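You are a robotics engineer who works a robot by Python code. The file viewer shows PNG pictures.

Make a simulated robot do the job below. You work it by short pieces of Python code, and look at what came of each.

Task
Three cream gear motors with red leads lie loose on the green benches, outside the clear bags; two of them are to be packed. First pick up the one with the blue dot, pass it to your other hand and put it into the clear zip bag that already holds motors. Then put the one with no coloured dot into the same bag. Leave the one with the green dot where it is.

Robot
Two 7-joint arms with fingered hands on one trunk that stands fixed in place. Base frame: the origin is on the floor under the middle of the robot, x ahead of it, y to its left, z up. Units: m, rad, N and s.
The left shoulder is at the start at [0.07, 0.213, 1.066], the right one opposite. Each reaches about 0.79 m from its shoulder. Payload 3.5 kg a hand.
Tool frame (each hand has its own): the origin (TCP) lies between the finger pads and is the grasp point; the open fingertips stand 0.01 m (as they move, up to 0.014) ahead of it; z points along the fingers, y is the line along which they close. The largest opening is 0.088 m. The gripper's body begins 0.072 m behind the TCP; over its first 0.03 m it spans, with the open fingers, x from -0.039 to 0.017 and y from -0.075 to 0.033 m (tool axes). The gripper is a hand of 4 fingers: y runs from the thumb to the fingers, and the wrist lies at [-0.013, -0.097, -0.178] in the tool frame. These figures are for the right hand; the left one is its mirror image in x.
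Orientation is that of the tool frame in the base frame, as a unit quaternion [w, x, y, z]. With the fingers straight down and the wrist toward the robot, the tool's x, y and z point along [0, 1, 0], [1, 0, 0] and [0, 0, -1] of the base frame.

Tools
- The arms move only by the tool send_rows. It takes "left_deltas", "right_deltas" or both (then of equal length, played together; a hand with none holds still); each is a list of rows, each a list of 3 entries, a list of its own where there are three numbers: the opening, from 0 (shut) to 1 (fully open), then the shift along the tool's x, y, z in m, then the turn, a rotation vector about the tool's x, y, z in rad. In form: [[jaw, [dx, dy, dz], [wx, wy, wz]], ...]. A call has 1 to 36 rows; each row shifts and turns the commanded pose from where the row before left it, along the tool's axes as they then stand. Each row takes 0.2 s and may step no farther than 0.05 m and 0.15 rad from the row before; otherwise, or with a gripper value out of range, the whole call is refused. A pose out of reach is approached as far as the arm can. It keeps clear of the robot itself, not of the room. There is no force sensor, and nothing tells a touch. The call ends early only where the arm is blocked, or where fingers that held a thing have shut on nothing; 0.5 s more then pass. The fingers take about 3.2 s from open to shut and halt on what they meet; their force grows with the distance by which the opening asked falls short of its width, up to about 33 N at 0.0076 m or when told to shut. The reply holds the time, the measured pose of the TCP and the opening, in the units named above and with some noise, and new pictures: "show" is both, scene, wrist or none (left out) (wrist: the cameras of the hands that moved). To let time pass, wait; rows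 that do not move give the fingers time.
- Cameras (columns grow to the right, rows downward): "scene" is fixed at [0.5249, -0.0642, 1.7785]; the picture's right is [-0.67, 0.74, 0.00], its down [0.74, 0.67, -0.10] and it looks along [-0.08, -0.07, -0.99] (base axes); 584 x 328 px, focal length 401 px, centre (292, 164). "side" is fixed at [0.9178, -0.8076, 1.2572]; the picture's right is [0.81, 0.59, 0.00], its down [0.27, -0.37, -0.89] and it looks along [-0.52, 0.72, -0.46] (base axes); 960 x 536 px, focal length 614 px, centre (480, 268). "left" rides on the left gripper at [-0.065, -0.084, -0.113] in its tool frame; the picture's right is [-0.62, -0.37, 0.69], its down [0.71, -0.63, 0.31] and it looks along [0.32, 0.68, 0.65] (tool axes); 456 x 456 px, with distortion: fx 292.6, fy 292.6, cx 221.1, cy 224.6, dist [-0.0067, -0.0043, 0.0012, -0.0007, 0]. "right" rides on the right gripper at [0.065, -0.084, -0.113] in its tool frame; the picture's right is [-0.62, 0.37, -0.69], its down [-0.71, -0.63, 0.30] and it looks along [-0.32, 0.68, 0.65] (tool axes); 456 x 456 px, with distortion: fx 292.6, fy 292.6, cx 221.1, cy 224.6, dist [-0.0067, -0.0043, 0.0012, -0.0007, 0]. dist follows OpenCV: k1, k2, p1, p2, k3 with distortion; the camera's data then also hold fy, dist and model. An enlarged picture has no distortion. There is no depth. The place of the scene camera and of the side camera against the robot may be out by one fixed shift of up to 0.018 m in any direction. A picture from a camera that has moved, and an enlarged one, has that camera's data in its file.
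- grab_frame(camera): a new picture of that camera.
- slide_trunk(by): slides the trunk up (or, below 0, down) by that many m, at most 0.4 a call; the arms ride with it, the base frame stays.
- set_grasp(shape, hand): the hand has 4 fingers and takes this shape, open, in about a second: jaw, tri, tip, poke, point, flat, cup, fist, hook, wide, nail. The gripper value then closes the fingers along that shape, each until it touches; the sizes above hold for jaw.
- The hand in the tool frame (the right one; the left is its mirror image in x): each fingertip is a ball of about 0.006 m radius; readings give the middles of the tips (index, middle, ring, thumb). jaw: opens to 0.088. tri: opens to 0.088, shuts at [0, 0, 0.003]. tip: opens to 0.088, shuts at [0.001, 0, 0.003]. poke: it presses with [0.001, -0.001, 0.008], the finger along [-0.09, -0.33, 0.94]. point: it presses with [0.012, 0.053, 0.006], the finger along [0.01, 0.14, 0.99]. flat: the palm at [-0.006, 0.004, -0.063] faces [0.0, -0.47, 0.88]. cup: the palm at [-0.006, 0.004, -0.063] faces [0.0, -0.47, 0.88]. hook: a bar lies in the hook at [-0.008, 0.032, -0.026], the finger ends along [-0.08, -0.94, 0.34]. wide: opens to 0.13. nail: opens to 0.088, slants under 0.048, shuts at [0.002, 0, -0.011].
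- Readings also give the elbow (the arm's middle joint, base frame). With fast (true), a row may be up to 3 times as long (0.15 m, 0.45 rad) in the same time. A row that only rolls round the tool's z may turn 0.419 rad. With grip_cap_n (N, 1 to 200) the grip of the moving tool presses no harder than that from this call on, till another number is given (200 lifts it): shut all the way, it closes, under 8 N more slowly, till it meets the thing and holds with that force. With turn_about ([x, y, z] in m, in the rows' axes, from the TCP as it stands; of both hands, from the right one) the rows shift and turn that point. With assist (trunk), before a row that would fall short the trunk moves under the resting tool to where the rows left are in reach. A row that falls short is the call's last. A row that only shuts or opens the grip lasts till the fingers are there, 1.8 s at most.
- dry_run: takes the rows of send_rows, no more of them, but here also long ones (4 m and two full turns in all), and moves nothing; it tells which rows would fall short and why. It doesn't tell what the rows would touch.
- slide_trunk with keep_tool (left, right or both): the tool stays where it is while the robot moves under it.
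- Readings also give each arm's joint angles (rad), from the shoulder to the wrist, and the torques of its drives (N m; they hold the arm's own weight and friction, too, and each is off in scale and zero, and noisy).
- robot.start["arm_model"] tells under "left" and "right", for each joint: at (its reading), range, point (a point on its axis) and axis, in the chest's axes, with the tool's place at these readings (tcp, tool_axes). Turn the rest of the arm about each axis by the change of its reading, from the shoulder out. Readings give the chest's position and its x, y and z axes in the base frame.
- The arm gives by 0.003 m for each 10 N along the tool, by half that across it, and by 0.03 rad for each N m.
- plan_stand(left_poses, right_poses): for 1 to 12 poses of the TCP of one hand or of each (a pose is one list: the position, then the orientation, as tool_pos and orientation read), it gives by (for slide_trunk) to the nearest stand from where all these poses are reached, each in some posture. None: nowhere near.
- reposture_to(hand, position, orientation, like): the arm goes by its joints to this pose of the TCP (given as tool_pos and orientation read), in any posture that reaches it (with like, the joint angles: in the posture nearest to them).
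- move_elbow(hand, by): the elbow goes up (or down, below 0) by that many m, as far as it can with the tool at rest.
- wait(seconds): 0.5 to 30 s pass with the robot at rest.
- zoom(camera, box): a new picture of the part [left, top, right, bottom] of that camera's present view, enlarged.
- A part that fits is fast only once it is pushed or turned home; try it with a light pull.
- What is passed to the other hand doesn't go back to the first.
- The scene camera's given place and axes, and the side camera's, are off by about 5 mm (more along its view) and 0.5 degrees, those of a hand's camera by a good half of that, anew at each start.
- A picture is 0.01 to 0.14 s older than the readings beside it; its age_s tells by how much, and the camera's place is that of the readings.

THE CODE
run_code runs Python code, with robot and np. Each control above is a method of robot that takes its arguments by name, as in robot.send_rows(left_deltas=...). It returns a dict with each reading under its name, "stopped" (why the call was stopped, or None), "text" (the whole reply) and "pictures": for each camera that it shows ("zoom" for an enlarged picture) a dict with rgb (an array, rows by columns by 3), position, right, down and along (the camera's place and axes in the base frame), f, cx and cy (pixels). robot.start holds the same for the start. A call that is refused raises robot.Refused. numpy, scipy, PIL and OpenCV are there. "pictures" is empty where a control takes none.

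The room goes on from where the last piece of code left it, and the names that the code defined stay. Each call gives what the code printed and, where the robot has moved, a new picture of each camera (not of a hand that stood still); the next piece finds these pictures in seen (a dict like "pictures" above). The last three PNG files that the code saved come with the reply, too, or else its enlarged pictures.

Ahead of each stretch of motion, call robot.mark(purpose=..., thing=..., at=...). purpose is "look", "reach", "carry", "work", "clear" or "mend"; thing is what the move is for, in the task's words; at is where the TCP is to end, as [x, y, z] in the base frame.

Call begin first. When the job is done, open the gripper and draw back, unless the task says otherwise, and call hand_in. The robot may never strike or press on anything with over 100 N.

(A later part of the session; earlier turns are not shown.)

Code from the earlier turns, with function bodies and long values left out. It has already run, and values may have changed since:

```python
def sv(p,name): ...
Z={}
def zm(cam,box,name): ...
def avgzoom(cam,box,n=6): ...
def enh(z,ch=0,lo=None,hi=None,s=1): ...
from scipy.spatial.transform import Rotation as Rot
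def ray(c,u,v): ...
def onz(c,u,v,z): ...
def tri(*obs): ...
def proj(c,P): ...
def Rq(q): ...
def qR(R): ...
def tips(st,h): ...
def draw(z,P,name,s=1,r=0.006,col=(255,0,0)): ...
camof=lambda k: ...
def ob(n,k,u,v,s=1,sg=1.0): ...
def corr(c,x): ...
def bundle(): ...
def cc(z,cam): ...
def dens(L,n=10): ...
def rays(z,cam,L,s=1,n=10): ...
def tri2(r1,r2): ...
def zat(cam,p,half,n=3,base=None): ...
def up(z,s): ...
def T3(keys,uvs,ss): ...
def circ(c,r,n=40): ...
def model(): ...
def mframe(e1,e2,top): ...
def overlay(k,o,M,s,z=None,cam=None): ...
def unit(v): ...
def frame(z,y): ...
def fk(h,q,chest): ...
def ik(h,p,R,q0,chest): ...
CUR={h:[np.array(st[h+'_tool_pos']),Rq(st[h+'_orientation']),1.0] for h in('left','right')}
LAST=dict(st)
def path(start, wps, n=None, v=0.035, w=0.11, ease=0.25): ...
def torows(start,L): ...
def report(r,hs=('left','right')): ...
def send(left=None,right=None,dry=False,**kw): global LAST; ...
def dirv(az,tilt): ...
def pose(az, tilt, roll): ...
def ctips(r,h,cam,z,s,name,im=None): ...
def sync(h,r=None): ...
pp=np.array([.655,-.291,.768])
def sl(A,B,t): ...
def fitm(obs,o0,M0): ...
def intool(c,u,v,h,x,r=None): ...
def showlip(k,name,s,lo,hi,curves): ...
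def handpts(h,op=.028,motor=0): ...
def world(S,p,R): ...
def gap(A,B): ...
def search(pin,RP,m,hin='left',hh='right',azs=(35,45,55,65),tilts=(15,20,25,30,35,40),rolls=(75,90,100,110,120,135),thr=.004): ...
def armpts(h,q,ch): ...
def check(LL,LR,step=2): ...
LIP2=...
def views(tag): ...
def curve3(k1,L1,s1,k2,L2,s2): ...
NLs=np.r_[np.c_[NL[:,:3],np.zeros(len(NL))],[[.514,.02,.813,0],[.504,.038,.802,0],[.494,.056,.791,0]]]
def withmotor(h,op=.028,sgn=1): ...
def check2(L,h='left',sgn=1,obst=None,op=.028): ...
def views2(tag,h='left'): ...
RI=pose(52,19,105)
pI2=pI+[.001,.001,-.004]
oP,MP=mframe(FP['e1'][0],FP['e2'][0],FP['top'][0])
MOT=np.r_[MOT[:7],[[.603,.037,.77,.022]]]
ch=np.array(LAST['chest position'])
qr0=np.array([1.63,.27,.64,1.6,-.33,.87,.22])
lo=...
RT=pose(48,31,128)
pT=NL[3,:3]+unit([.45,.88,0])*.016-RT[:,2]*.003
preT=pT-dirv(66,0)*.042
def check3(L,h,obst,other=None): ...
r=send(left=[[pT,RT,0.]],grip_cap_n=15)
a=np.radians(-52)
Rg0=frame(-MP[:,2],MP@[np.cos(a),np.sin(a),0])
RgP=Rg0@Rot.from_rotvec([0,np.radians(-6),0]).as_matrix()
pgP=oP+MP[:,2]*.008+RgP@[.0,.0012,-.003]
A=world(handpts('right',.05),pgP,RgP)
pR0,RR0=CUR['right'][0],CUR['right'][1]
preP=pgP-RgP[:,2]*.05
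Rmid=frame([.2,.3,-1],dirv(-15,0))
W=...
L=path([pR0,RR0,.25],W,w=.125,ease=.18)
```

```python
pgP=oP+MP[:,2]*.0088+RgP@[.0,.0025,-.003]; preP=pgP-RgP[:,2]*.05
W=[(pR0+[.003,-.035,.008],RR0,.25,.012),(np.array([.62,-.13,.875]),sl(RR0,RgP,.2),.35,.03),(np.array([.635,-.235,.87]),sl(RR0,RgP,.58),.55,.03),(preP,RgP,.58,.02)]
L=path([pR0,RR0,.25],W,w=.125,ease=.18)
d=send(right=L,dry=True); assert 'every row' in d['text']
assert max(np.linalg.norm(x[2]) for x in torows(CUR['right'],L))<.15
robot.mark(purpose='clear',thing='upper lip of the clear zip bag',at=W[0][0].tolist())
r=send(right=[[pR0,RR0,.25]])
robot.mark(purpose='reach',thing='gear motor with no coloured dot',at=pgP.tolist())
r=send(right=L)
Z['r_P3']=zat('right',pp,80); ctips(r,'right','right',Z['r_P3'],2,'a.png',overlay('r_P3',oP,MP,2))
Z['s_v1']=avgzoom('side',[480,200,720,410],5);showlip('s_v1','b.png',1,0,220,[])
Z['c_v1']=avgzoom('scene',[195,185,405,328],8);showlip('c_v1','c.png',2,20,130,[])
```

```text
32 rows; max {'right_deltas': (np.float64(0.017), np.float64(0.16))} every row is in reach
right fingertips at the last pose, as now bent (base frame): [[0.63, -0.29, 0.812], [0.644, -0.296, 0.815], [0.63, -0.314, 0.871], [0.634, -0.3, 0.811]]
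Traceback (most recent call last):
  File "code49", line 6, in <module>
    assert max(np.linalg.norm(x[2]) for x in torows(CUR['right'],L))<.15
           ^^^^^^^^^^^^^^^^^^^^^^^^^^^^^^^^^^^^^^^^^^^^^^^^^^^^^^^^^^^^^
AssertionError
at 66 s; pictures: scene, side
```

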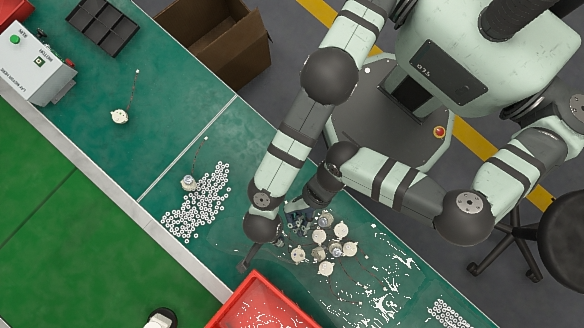

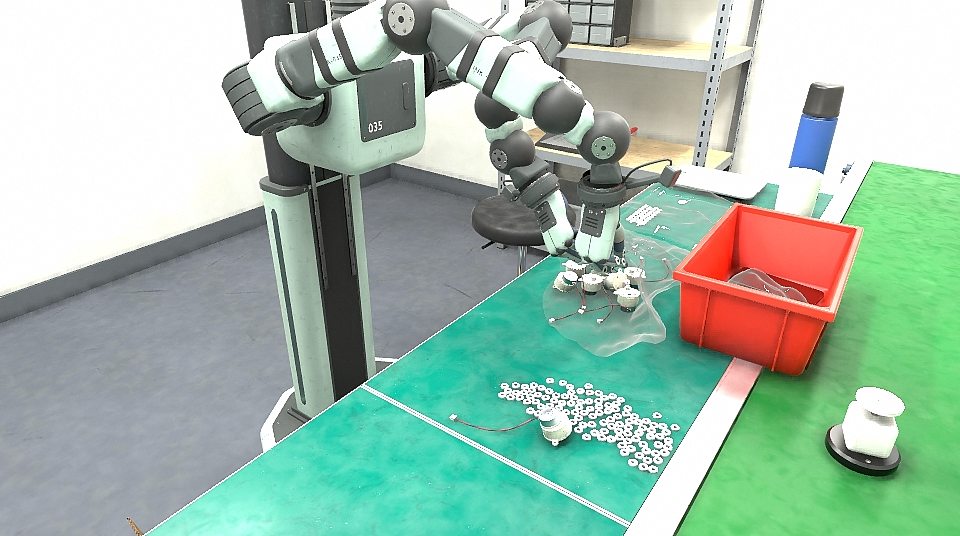

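```python
W=[(pR0+[-.001,-.038,.004],RR0,.25,.012),(np.array([.61,-.13,.875]),sl(RR0,RgP,.18),.35,.03),(np.array([.63,-.235,.87]),sl(RR0,RgP,.58),.55,.03),(preP,RgP,.58,.02)]
L=path([pR0,RR0,.25],W,w=.125,ease=.16,n=35)
d=send(right=L,dry=True); assert 'every row' in d['text']
assert max(np.linalg.norm(x[2]) for x in torows(CUR['right'],L))<.15
check3(L[:16:2],'right',NLs)
robot.mark(purpose='clear',thing='upper lip of the clear zip bag',at=W[0][0].tolist())
r=send(right=[[pR0,RR0,.25]])
robot.mark(purpose='reach',thing='gear motor with no coloured dot',at=pgP.tolist())
r=send(right=L)
Z['r_P3']=zat('right',pp,80); ctips(r,'right','right',Z['r_P3'],2,'a.png',overlay('r_P3',oP,MP,2))
Z['s_v1']=avgzoom('side',[480,200,720,410],5);showlip('s_v1','b.png',1,0,220,[])
Z['c_v1']=avgzoom('scene',[195,185,405,328],8);showlip('c_v1','c.png',2,20,130,[])
```

```text
35 rows; max {'right_deltas': (np.float64(0.017), np.float64(0.147))} every row is in reach
right fingertips at the last pose, as now bent (base frame): [[0.63, -0.29, 0.812], [0.644, -0.296, 0.815], [0.63, -0.314, 0.871], [0.634, -0.299, 0.811]]
0 [ 0.602 -0.023  0.858] other 0.015 low 0.839 mot 0.074 lip 0.024 [ 2.1 -0.1  0.4  1.1  0.4 -0.9  1.7] 0.0
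1 [ 0.601 -0.029  0.858] other 0.017 low 0.839 mot 0.078 lip 0.026 [ 2.  -0.1  0.6  1.   0.6 -0.9  1.5] 0.0
2 [ 0.601 -0.044  0.86 ] other 0.024 low 0.841 mot 0.090 lip 0.029 [ 2.  -0.   0.6  1.1  0.7 -0.9  1.4] 0.0
3 [ 0.601 -0.068  0.863] other 0.035 low 0.844 mot 0.109 lip 0.042 [ 2.   0.   0.6  1.1  0.7 -0.8  1.3] 0.0
4 [ 0.605 -0.1    0.87 ] other 0.053 low 0.850 mot 0.135 lip 0.066 [ 2.1  0.1  0.6  1.2  0.7 -0.7  1.1] 0.0
5 [ 0.61  -0.13   0.875] other 0.067 low 0.854 mot 0.159 lip 0.092 [ 2.1  0.2  0.6  1.3  0.7 -0.6  0.8] 0.0
6 [ 0.614 -0.154  0.875] other 0.083 low 0.854 mot 0.178 lip 0.115 [ 2.1  0.2  0.6  1.3  0.7 -0.5  0.6] 0.0
7 [ 0.619 -0.177  0.874] other 0.102 low 0.855 mot 0.198 lip 0.139 [ 2.2  0.3  0.6  1.4  0.7 -0.3  0.4] 0.0
t 66.6 stopped None chest [0.0041, -0.0006, 1.0646]
right [0.6037, -0.0204, 0.8567] err [ 0.0017  0.0016 -0.0013] [-0.001 -0.005 -0.005] open 0.0222 q [2.115, -0.229, 0.065, 1.105, -0.295, -0.927, 2.152] elbow [0.3303, -0.1462, 1.1907]
t 74.0 stopped None chest [0.0034, -0.002, 1.0649]
right [0.6381, -0.2934, 0.8164] err [ 0.0016  0.0006 -0.0001] [ 0.006 -0.002 -0.006] open 0.0492 q [1.784, 0.246, -0.689, 0.951, -1.321, 0.211, -0.778] elbow [0.3488, -0.3059, 1.1024]
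at 74 s; pictures: scene, right, side, a.png, b.png, c.png
```

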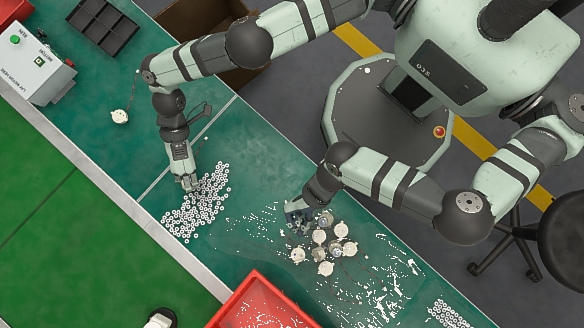

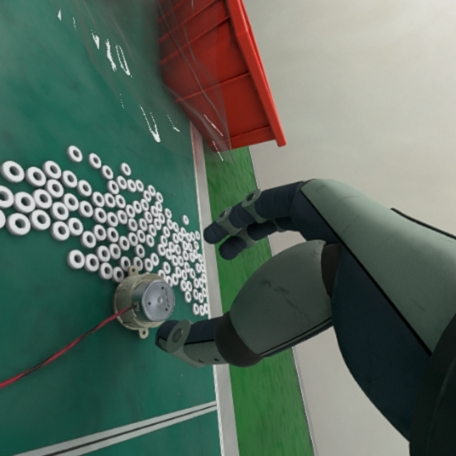

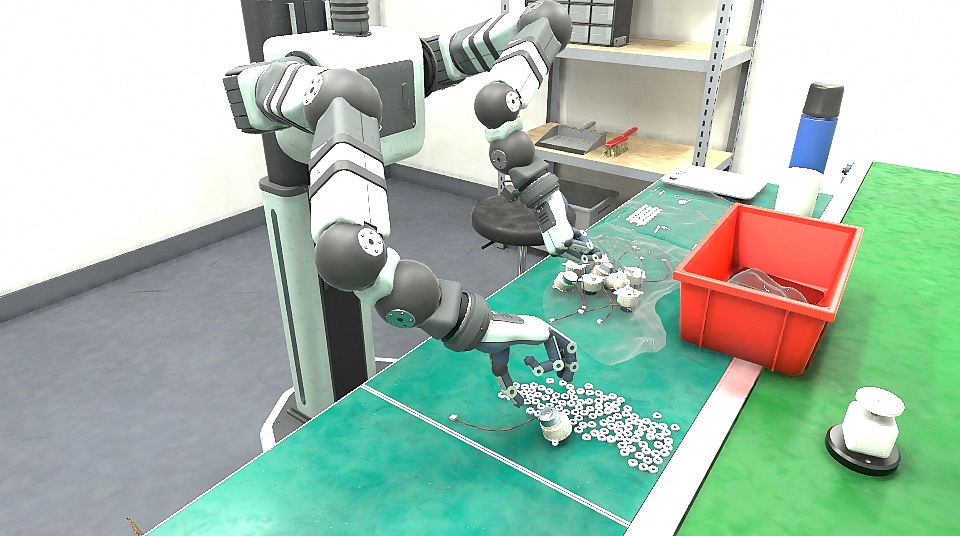

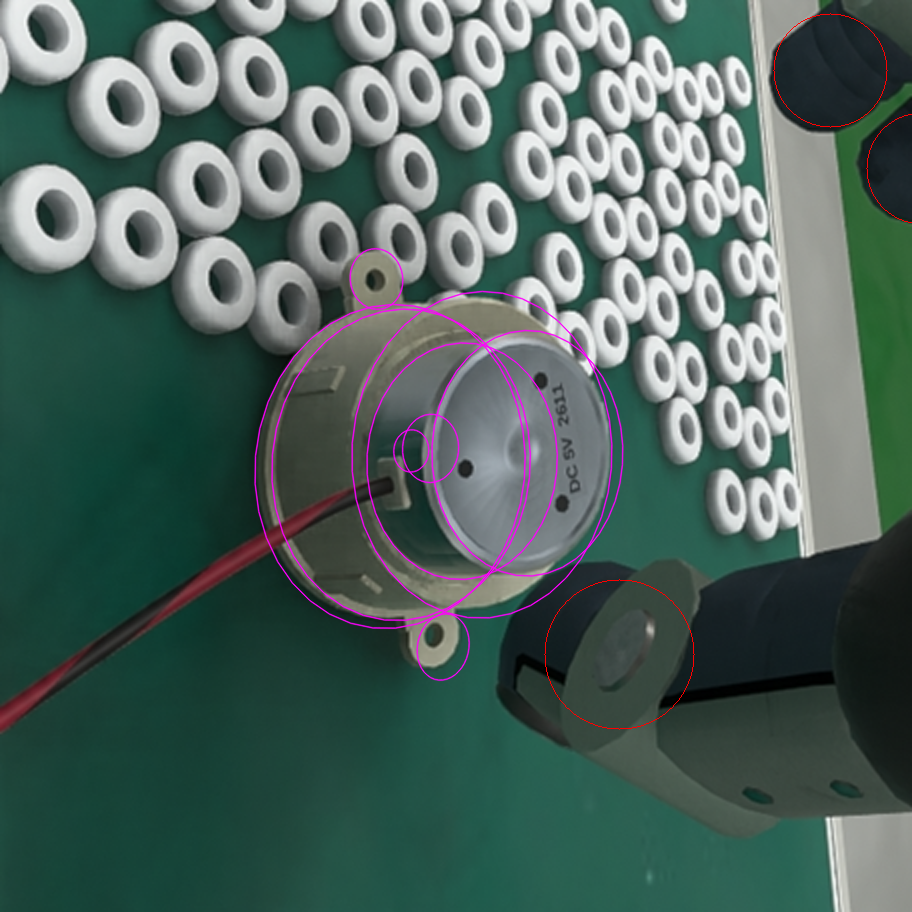

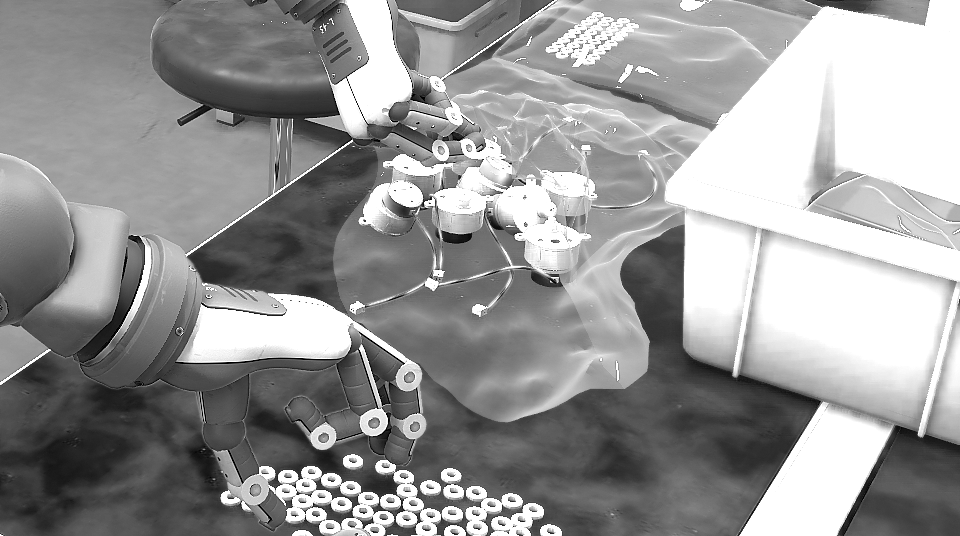

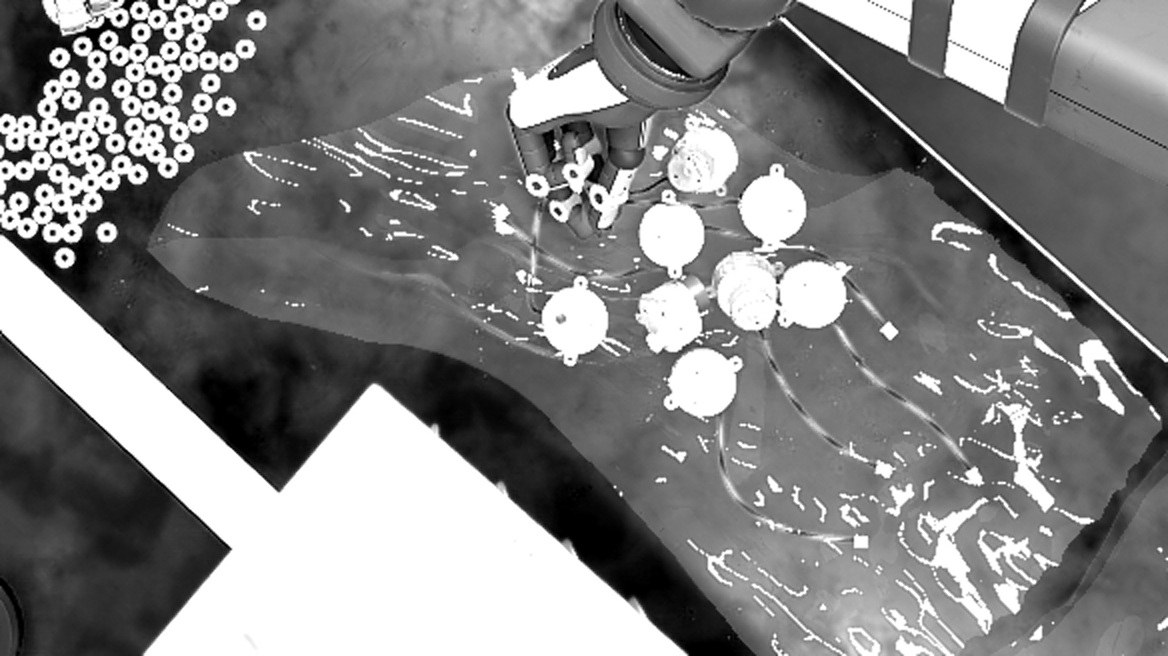

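```python
sync('right')
L=path(CUR['right'],[(pgP,RgP,.53)],v=.013)
d=send(right=L,dry=True); assert 'every row' in d['text']
r=send(right=L); print(((tips(r,'right')-oP)@MP).round(4),tips(r,'right')[:,2])
r=send(right=[[pgP,RgP,0.0]],grip_cap_n=12); print(r['right_fingertips'])
Z['r_P4']=zat('right',pp,90); ctips(r,'right','right',Z['r_P4'],2,'a.png',overlay('r_P4',oP,MP,2))
Z['s_P4']=zat('side',pp+[0,0,.01],60); ctips(r,'right','side',Z['s_P4'],1,'b.png')
Z['l_v1']=avgzoom('left',[76,20,456,400],8);showlip('l_v1','c.png',2,20,130,[])
```

```text
6 rows; max {'right_deltas': (np.float64(0.011), np.float64(0.002))} every row is in reach
right fingertips at the last pose, as now bent (base frame): [[0.664, -0.258, 0.775], [0.676, -0.266, 0.779], [0.65, -0.31, 0.818], [0.64, -0.315, 0.76]]
t 76.1 stopped None chest [0.0035, -0.002, 1.0649]
right [0.655, -0.2903, 0.7716] err [-0.0008 -0.0018  0.0009] [-0.007  0.003  0.004] open 0.0477 q [1.614, 0.298, -0.593, 0.693, -1.227, 0.18, -0.693] elbow [0.3482, -0.3181, 1.0555]
[[ 0.0254 -0.0195  0.0089]
 [ 0.0133 -0.0279  0.0107]
 [-0.0159 -0.0057  0.0621]
 [-0.0184  0.0236  0.0116]] [0.77515352 0.77922172 0.81851401 0.76095532]
t 77.8 stopped None chest [0.0035, -0.002, 1.0649]
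right [0.6549, -0.2905, 0.7715] err [-0.0009 -0.002   0.0008] [-0.007  0.003  0.004] open 0.0261 q [1.614, 0.298, -0.593, 0.693, -1.227, 0.18, -0.693] elbow [0.3482, -0.3181, 1.0555]
[[0.007, 0.0185, 0.0029], [-0.0068, 0.0188, 0.0032], [-0.0209, -0.0067, -0.0502], [0.0002, -0.0206, 0.0026]]
at 78 s; pictures: scene, right, side, a.png, b.png, c.png
```

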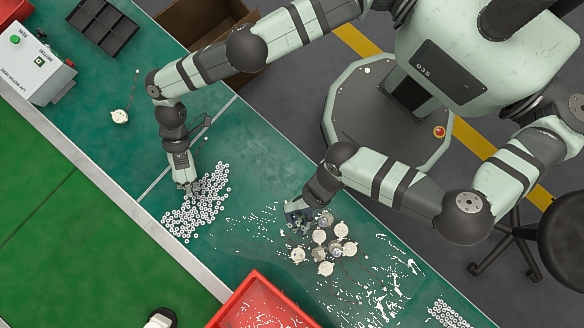

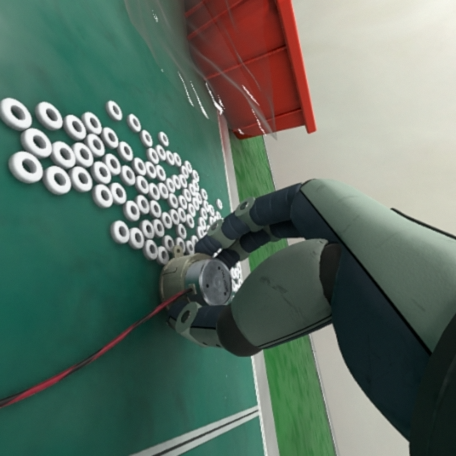

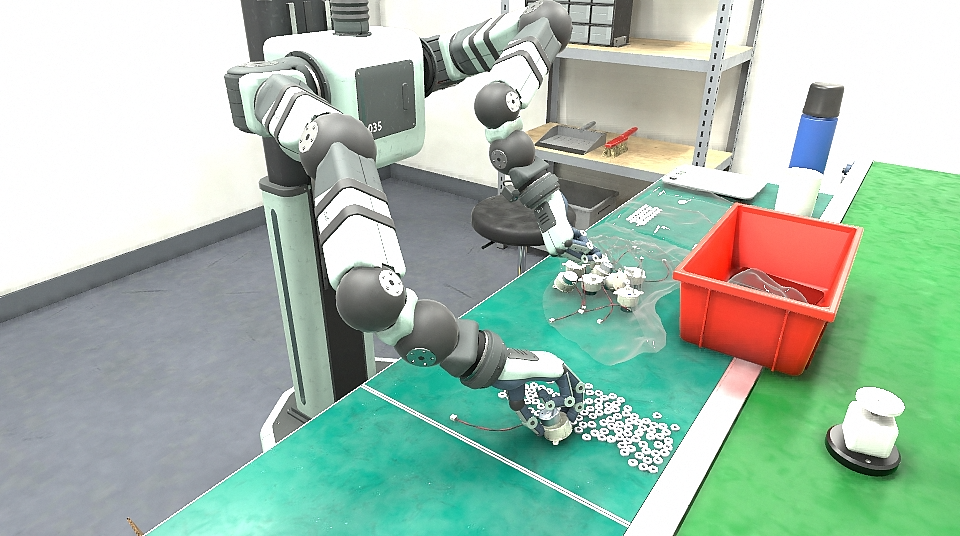

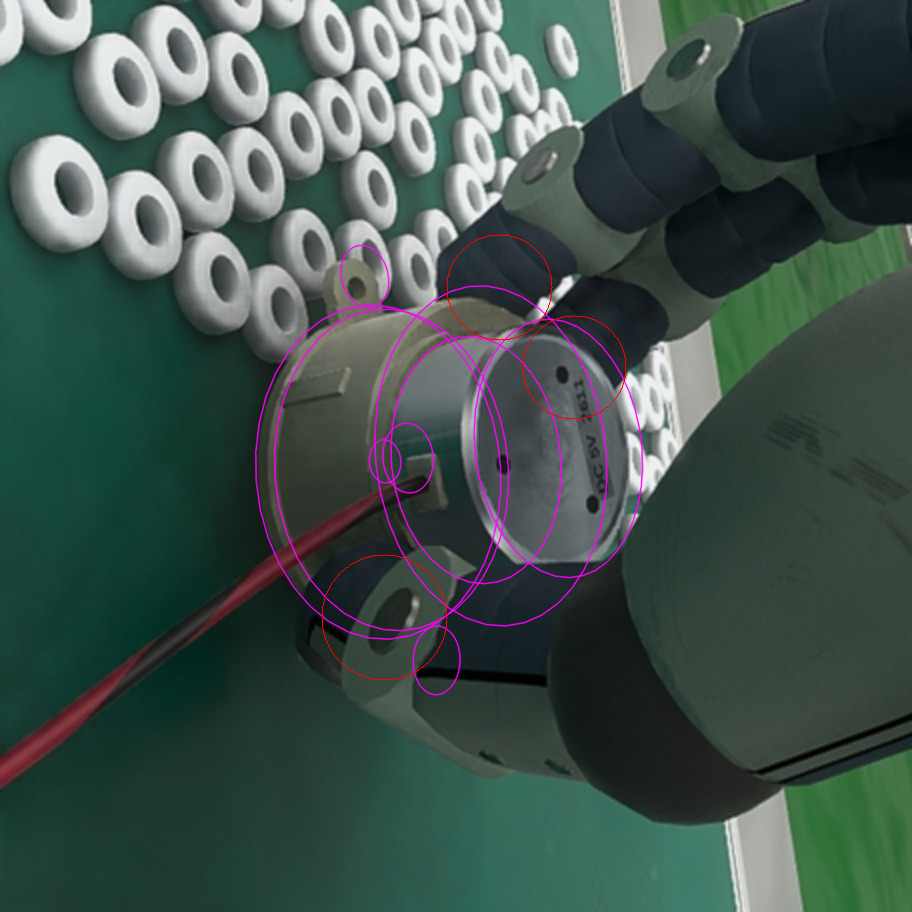

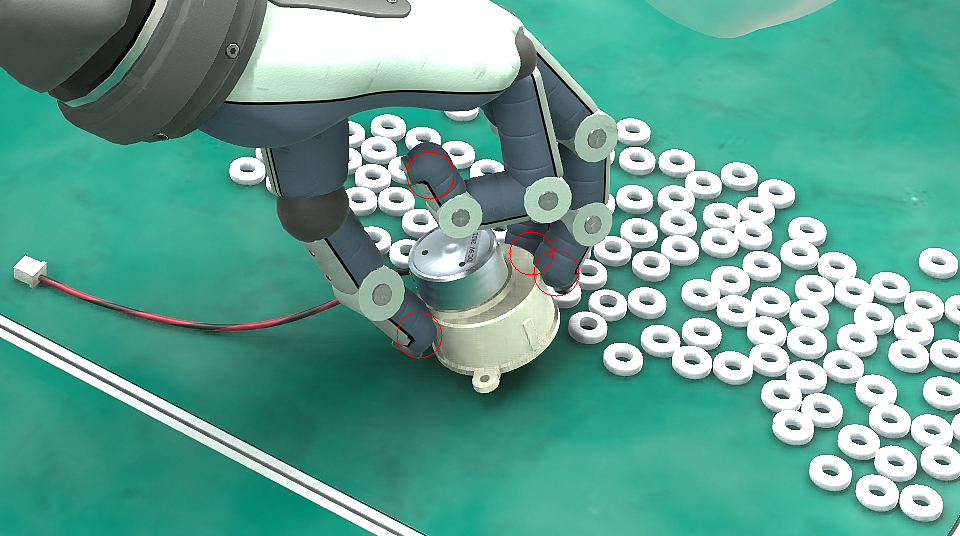

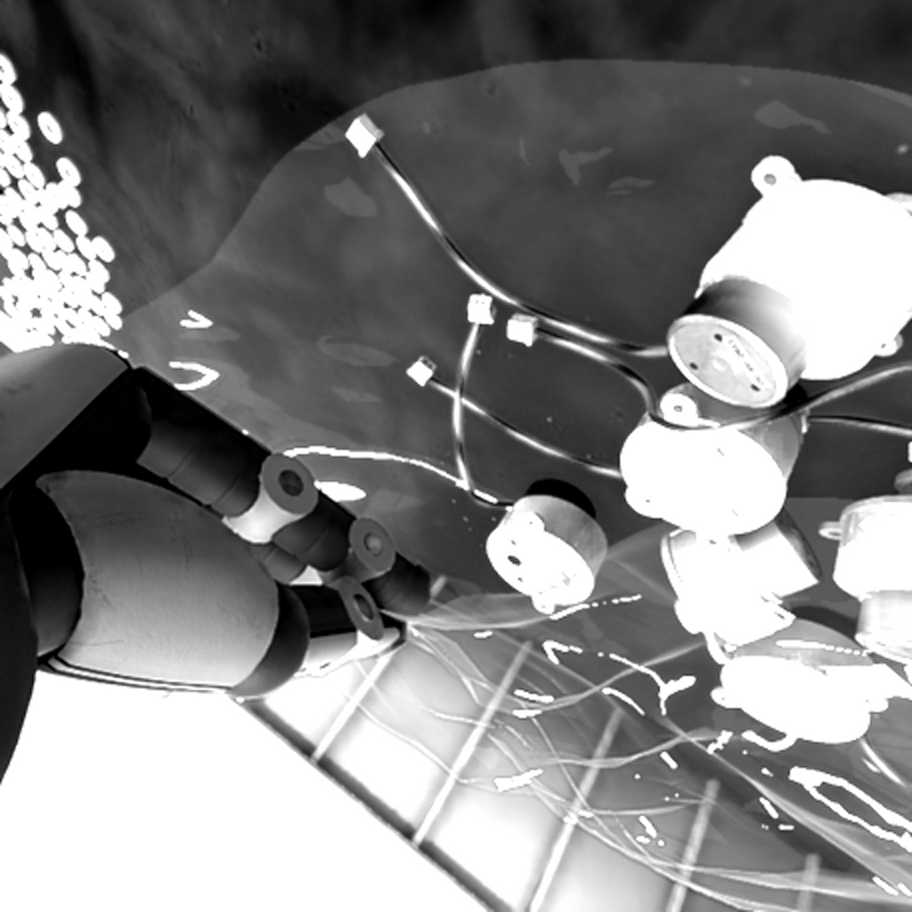

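```python
Z['s_v2']=avgzoom('side',[540,225,700,375],10);showlip('s_v2','a.png',1,40,200,[])
Z['c_v2']=avgzoom('scene',[200,195,330,275],14);showlip('c_v2','b.png',2,35,100,[])
Z['r_v2']=avgzoom('right',[110,0,310,200],8);showlip('r_v2','c.png',2,None,100,[])
```

```text
at 78 s; pictures: a.png, b.png, c.png
```

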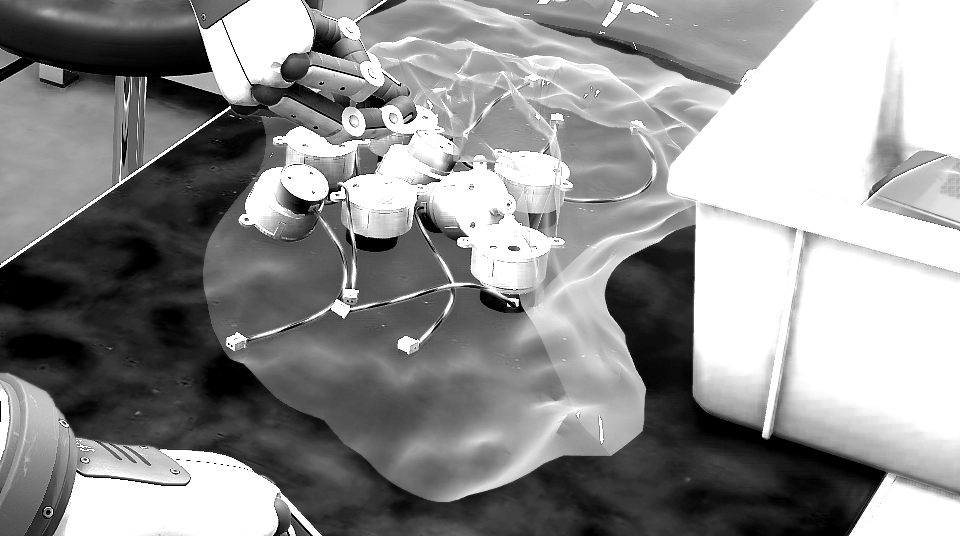

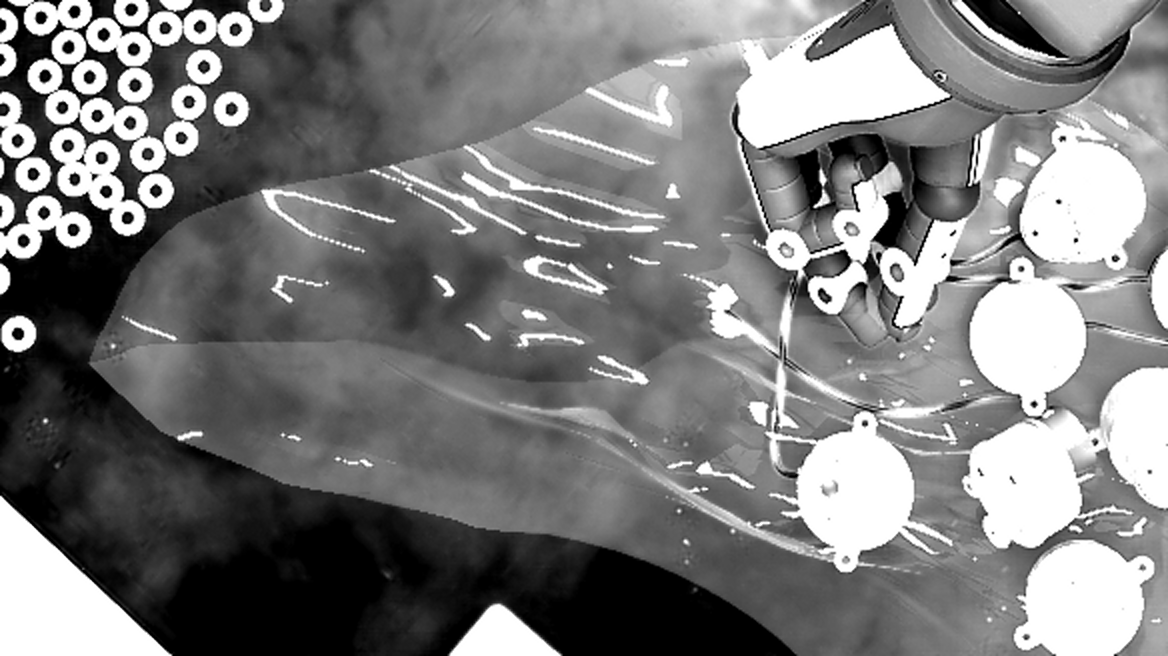

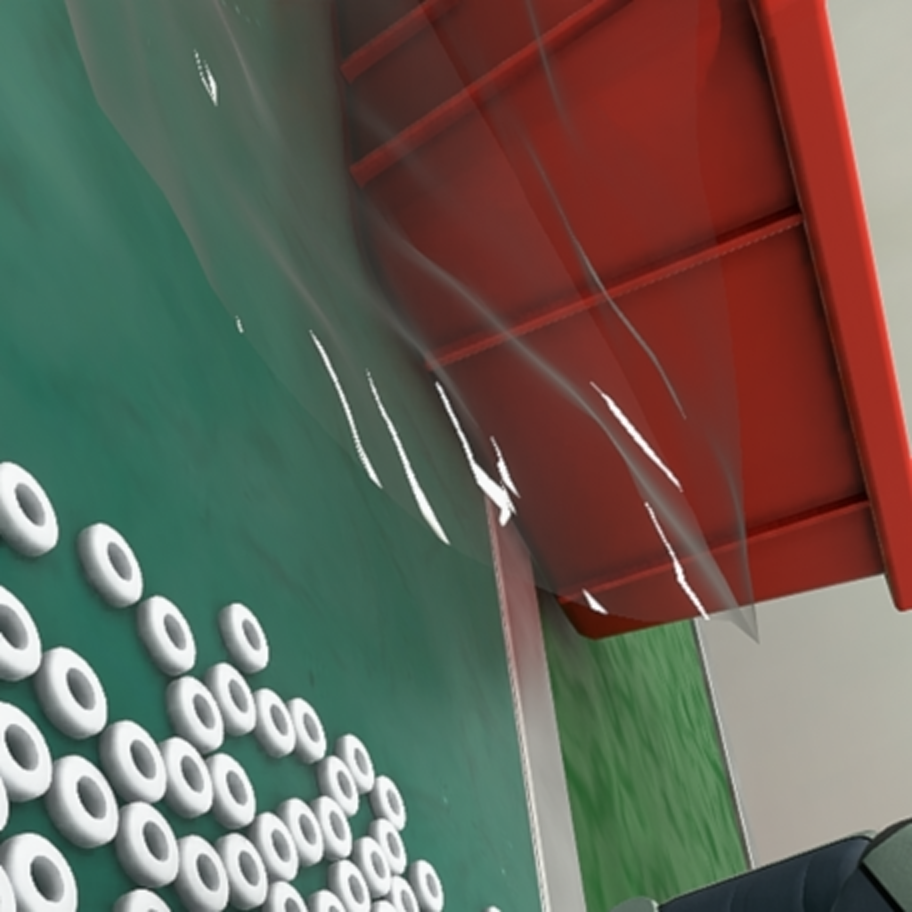

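```python
UL=curve3('c_v2',[(90,362),(140,345),(250,342),(350,341),(420,358),(490,378),(560,382),(620,372),(680,345),(750,350)],2,'s_v2',[(609,456),(585,430),(568,405),(553,365),(535,325),(505,285),(490,240),(475,190),(455,150),(430,120)],1);print(UL.round(3))
UL2=curve3('c_v2',[(90,362),(140,345),(250,342),(350,341),(420,358),(490,378)],2,'r_v2',[(759,641),(748,560),(742,430),(730,300),(705,190),(697,100),(708,0)],2);print(UL2.round(3))
LO=curve3('c_v2',[(130,275),(185,218),(262,190),(370,168),(465,146),(530,122),(590,90),(660,62)],2,'s_v2',[(609,456),(560,457),(500,487),(445,502),(405,492),(355,452),(322,418),(280,400),(240,360)],1);print(LO.round(3))
```

```text
[[ 0.72  -0.157  0.822  0.   ]
 [ 0.706 -0.149  0.826  0.   ]
 [ 0.683 -0.125  0.835  0.   ]
 [ 0.663 -0.104  0.837  0.   ]
 [ 0.655 -0.086  0.828  0.   ]
 [ 0.647 -0.067  0.817  0.   ]
 [ 0.634 -0.051  0.815  0.   ]
 [ 0.618 -0.04   0.835  0.   ]
 [ 0.599 -0.033  0.857  0.   ]
 [ 0.587 -0.017  0.853  0.   ]]
[[ 0.721 -0.157  0.822  0.   ]
 [ 0.706 -0.149  0.825  0.   ]
 [ 0.683 -0.125  0.833  0.   ]
 [ 0.663 -0.104  0.836  0.   ]
 [ 0.652 -0.085  0.843  0.   ]
 [ 0.649 -0.07   0.845  0.006]]
[[ 0.696 -0.167  0.811  0.   ]
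 [ 0.676 -0.168  0.793  0.   ]
 [ 0.656 -0.158  0.777  0.   ]
 [ 0.63  -0.138  0.765  0.   ]
 [ 0.606 -0.121  0.76   0.   ]
 [ 0.587 -0.111  0.761  0.   ]
 [ 0.568 -0.104  0.757  0.   ]
 [ 0.546 -0.093  0.758  0.   ]]
at 78 s; pictures: none, as the robot has not moved
```

```python
ULs=np.c_[dens([(0,0),(1,0)],1)[:0],np.zeros((0,2))]
U_=np.array([[.72,-.157,.822],[.683,-.125,.834],[.663,-.104,.836],[.652,-.085,.843],[.645,-.067,.846],[.63,-.05,.848],[.616,-.04,.852],[.6,-.033,.857],[.587,-.017,.853]])
ULs=np.c_[np.concatenate([np.linspace(a,b,3) for a,b in zip(U_[:-1],U_[1:])]),np.zeros(24)]
BL=np.r_[world(handpts('left',0),LAST['left_tool_pos'],Rq(LAST['left_orientation'])),armpts('left',np.array(LAST['left_joint angles']),ch)]
p2=np.array([.609,-.008,.779]); rows=[]
for az in(55,65,75,85,95):
    for tilt in(22,28,34,40):
        for roll in(55,65,75,85):
            R=pose(az,tilt,roll); g=[];gl=[]
            for d in ([0,0,0],[-.012,-.03,.012],[-.025,-.065,.02],[-.035,-.1,.035]):
                p=p2+d;q,e,er=ik('right',p,R,qr0,ch)
                A=np.r_[world(withmotor('right',.05,-1),p,R),armpts('right',q,ch)]
                g.append(gap(A,BL));gl.append(gap(A,ULs))
                if d[0]==0: lo=(A[:-10,2]-A[:-10,3]).min();gm=gap(A,MOT)
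            rows.append([az,tilt,roll,min(g),min(gl),lo,gm])
rows=np.array(rows);print(rows[(rows[:,3]>.008)&(rows[:,5]>.757)].round(3))
```

```text
[[55.    22.    65.     0.025  0.029  0.759  0.002]
 [55.    28.    65.     0.013  0.025  0.759  0.002]
 [65.    22.    65.     0.019  0.026  0.759  0.002]
 [65.    28.    65.     0.01   0.022  0.759  0.002]
 [75.    22.    65.     0.019  0.022  0.759  0.002]
 [75.    28.    65.     0.008  0.019  0.759  0.002]
 [85.    22.    65.     0.024  0.019  0.759  0.001]
 [85.    22.    75.     0.01   0.022  0.764  0.001]
 [85.    28.    65.     0.014  0.016  0.759  0.001]
 [95.    22.    65.     0.037  0.017  0.759  0.001]
 [95.    22.    75.     0.025  0.02   0.764  0.001]
 [95.    22.    85.     0.016  0.023  0.761  0.001]
 [95.    28.    65.     0.027  0.012  0.759  0.001]
 [95.    28.    75.     0.016  0.014  0.764  0.001]
 [95.    34.    65.     0.017  0.006  0.76   0.002]
 [95.    40.    65.     0.008  0.     0.76   0.002]]
at 78 s; pictures: none, as the robot has not moved
```

```python
RE0=pose(82,25,62);pE0=np.array([.588,-.115,.828])
W=[(pgP+[-.003,-.002,.03],RgP,0,.012),(np.array([.625,-.235,.85]),sl(RgP,RE0,.45),0,.025),(pE0,RE0,0,.02)]
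L=path(CUR['right'],W,w=.115,ease=.2)
WE=[(np.array([.593,-.065,.808]),pose(74,22,63),0,.011),(np.array([.602,-.03,.789]),pose(65,22,65),0,.009),(np.array([.609,-.008,.779]),pose(58,24,66),0,.008)]
LE=path(L[-1],WE)
check2(L+LE,'right',-1,ULs)
d=send(right=L[1::2]+[L[-1]]+LE,dry=True); assert 'every row' in d['text']
assert max(np.linalg.norm(x[2]) for x in torows(CUR['right'],L))<.15
```

```text
0 [ 0.656 -0.289  0.772] other 0.219 low 0.750 mot 0.276 lip 0.115 [ 1.7  0.5 -0.   0.8 -0.9 -0.3 -1.1] 0.0
2 [ 0.655 -0.29   0.786] other 0.218 low 0.763 mot 0.279 lip 0.116 [ 1.8  0.6  0.2  1.  -0.8 -0.4 -1.2] 0.0
4 [ 0.651 -0.289  0.808] other 0.214 low 0.785 mot 0.282 lip 0.119 [ 1.8  0.6  0.2  1.1 -0.7 -0.4 -1.3] 0.0
6 [ 0.641 -0.272  0.832] other 0.202 low 0.809 mot 0.273 lip 0.114 [ 1.9  0.7  0.3  1.1 -0.6 -0.5 -1.2] 0.0
8 [ 0.629 -0.244  0.849] other 0.179 low 0.826 mot 0.249 lip 0.106 [ 1.8  0.8  0.5  1.2 -0.6 -0.5 -1.1] 0.0
10 [ 0.618 -0.216  0.85 ] other 0.149 low 0.827 mot 0.221 lip 0.091 [ 1.7  0.8  0.7  1.3 -0.5 -0.5 -1. ] 0.0
12 [ 0.607 -0.182  0.847] other 0.115 low 0.825 mot 0.187 lip 0.073 [ 1.6  0.9  0.8  1.4 -0.6 -0.4 -0.9] 0.0
14 [ 0.595 -0.143  0.838] other 0.083 low 0.817 mot 0.147 lip 0.054 [ 1.5  0.9  0.9  1.4 -0.6 -0.3 -0.8] 0.0
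16 [ 0.589 -0.118  0.829] other 0.064 low 0.808 mot 0.122 lip 0.045 [ 1.4  0.8  1.   1.5 -0.6 -0.2 -0.7] 0.0
18 [ 0.588 -0.114  0.828] other 0.060 low 0.806 mot 0.117 lip 0.043 [ 1.4  0.8  1.   1.5 -0.6 -0.2 -0.7] 0.0
20 [ 0.589 -0.103  0.824] other 0.054 low 0.800 mot 0.106 lip 0.039 [ 1.3  0.8  1.1  1.5 -0.6 -0.2 -0.7] 0.0
22 [ 0.59  -0.084  0.817] other 0.045 low 0.789 mot 0.086 lip 0.033 [ 1.3  0.8  1.1  1.5 -0.6 -0.1 -0.8] 0.0
24 [ 0.593 -0.066  0.808] other 0.042 low 0.779 mot 0.065 lip 0.030 [ 1.2  0.7  1.1  1.5 -0.7  0.  -0.8] 0.0
26 [ 0.596 -0.05   0.8  ] other 0.044 low 0.770 mot 0.047 lip 0.027 [ 1.2  0.7  1.2  1.5 -0.7  0.1 -0.8] 0.0
28 [ 0.601 -0.035  0.792] other 0.028 low 0.764 mot 0.030 lip 0.026 [ 1.1  0.6  1.2  1.5 -0.7  0.3 -0.9] 0.0
30 [ 0.605 -0.021  0.785] other 0.019 low 0.760 mot 0.015 lip 0.028 [ 1.1  0.6  1.2  1.5 -0.7  0.4 -0.9] 0.0
32 [ 0.608 -0.011  0.78 ] other 0.018 low 0.759 mot 0.005 lip 0.030 [ 1.1  0.5  1.2  1.5 -0.7  0.5 -0.9] 0.0
34 [ 0.609 -0.008  0.779] other 0.019 low 0.758 mot 0.002 lip 0.030 [ 1.1  0.5  1.2  1.5 -0.7  0.5 -0.9] 0.0
27 rows; max {'right_deltas': (np.float64(0.039), np.float64(0.275))} every row is in reach
right fingertips at the last pose, as now bent (base frame): [[0.623, -0.008, 0.789], [0.626, -0.016, 0.778], [0.581, -0.056, 0.778], [0.59, 0.002, 0.768]]
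at 78 s; pictures: scene, side
```

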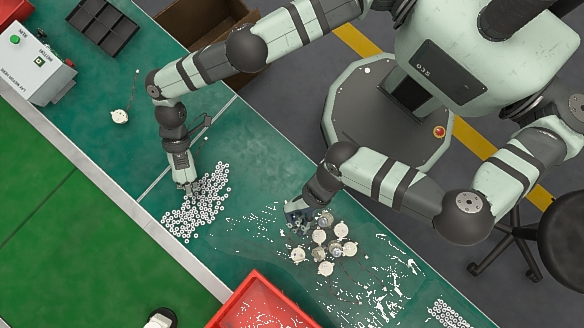

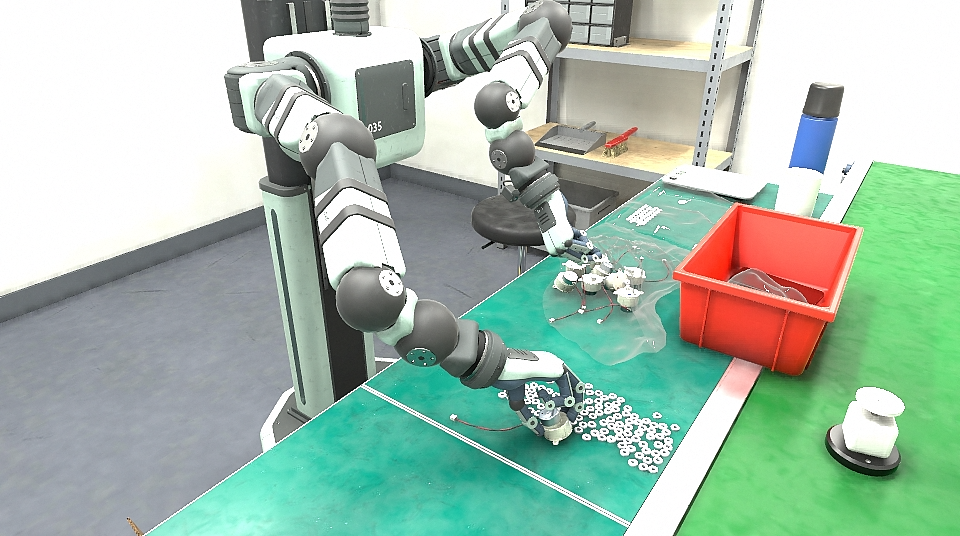

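```python
W=[(pgP+[-.004,-.002,.035],RgP,0,.013),(np.array([.632,-.27,.858]),sl(RgP,RE0,.25),0,.025),(np.array([.605,-.19,.858]),sl(RgP,RE0,.7),0,.025),(pE0,RE0,0,.02)]
L=path(CUR['right'],W,w=.115,ease=.2)
d=send(right=L,dry=True); assert 'every row' in d['text']
assert max(np.linalg.norm(x[2]) for x in torows(CUR['right'],L))<.15
robot.mark(purpose='carry',thing='gear motor with no coloured dot, into the clear zip bag',at=[.609,-.008,.779])
r=send(right=L)
def views3(tag):
    Z['s_'+tag]=avgzoom('side',[480,215,710,385],4);Z['c_'+tag]=avgzoom('scene',[205,170,365,285],8);Z['l_'+tag]=avgzoom('left',[60,0,456,396],4)
    showlip('s_'+tag,'a.png',1,None,0,[]);showlip('c_'+tag,'b.png',2,None,0,[LIP2]);showlip('l_'+tag,'c.png',2,None,0,[])
views3('e0')
```

```text
19 rows; max {'right_deltas': (np.float64(0.024), np.float64(0.146))} every row is in reach
right fingertips at the last pose, as now bent (base frame): [[0.6, -0.108, 0.839], [0.607, -0.114, 0.828], [0.583, -0.169, 0.829], [0.568, -0.114, 0.817]]
t 82.9 stopped None chest [0.0033, -0.0019, 1.0647]
right [0.585, -0.1167, 0.826] err [-0.003  -0.0017 -0.002 ] [-0.005  0.001  0.005] open 0.0266 q [1.66, 0.476, 0.173, 1.346, -1.215, 0.14, -0.333] elbow [0.3336, -0.3448, 1.0584]
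at 83 s; pictures: scene, right, side, a.png, b.png, c.png
```

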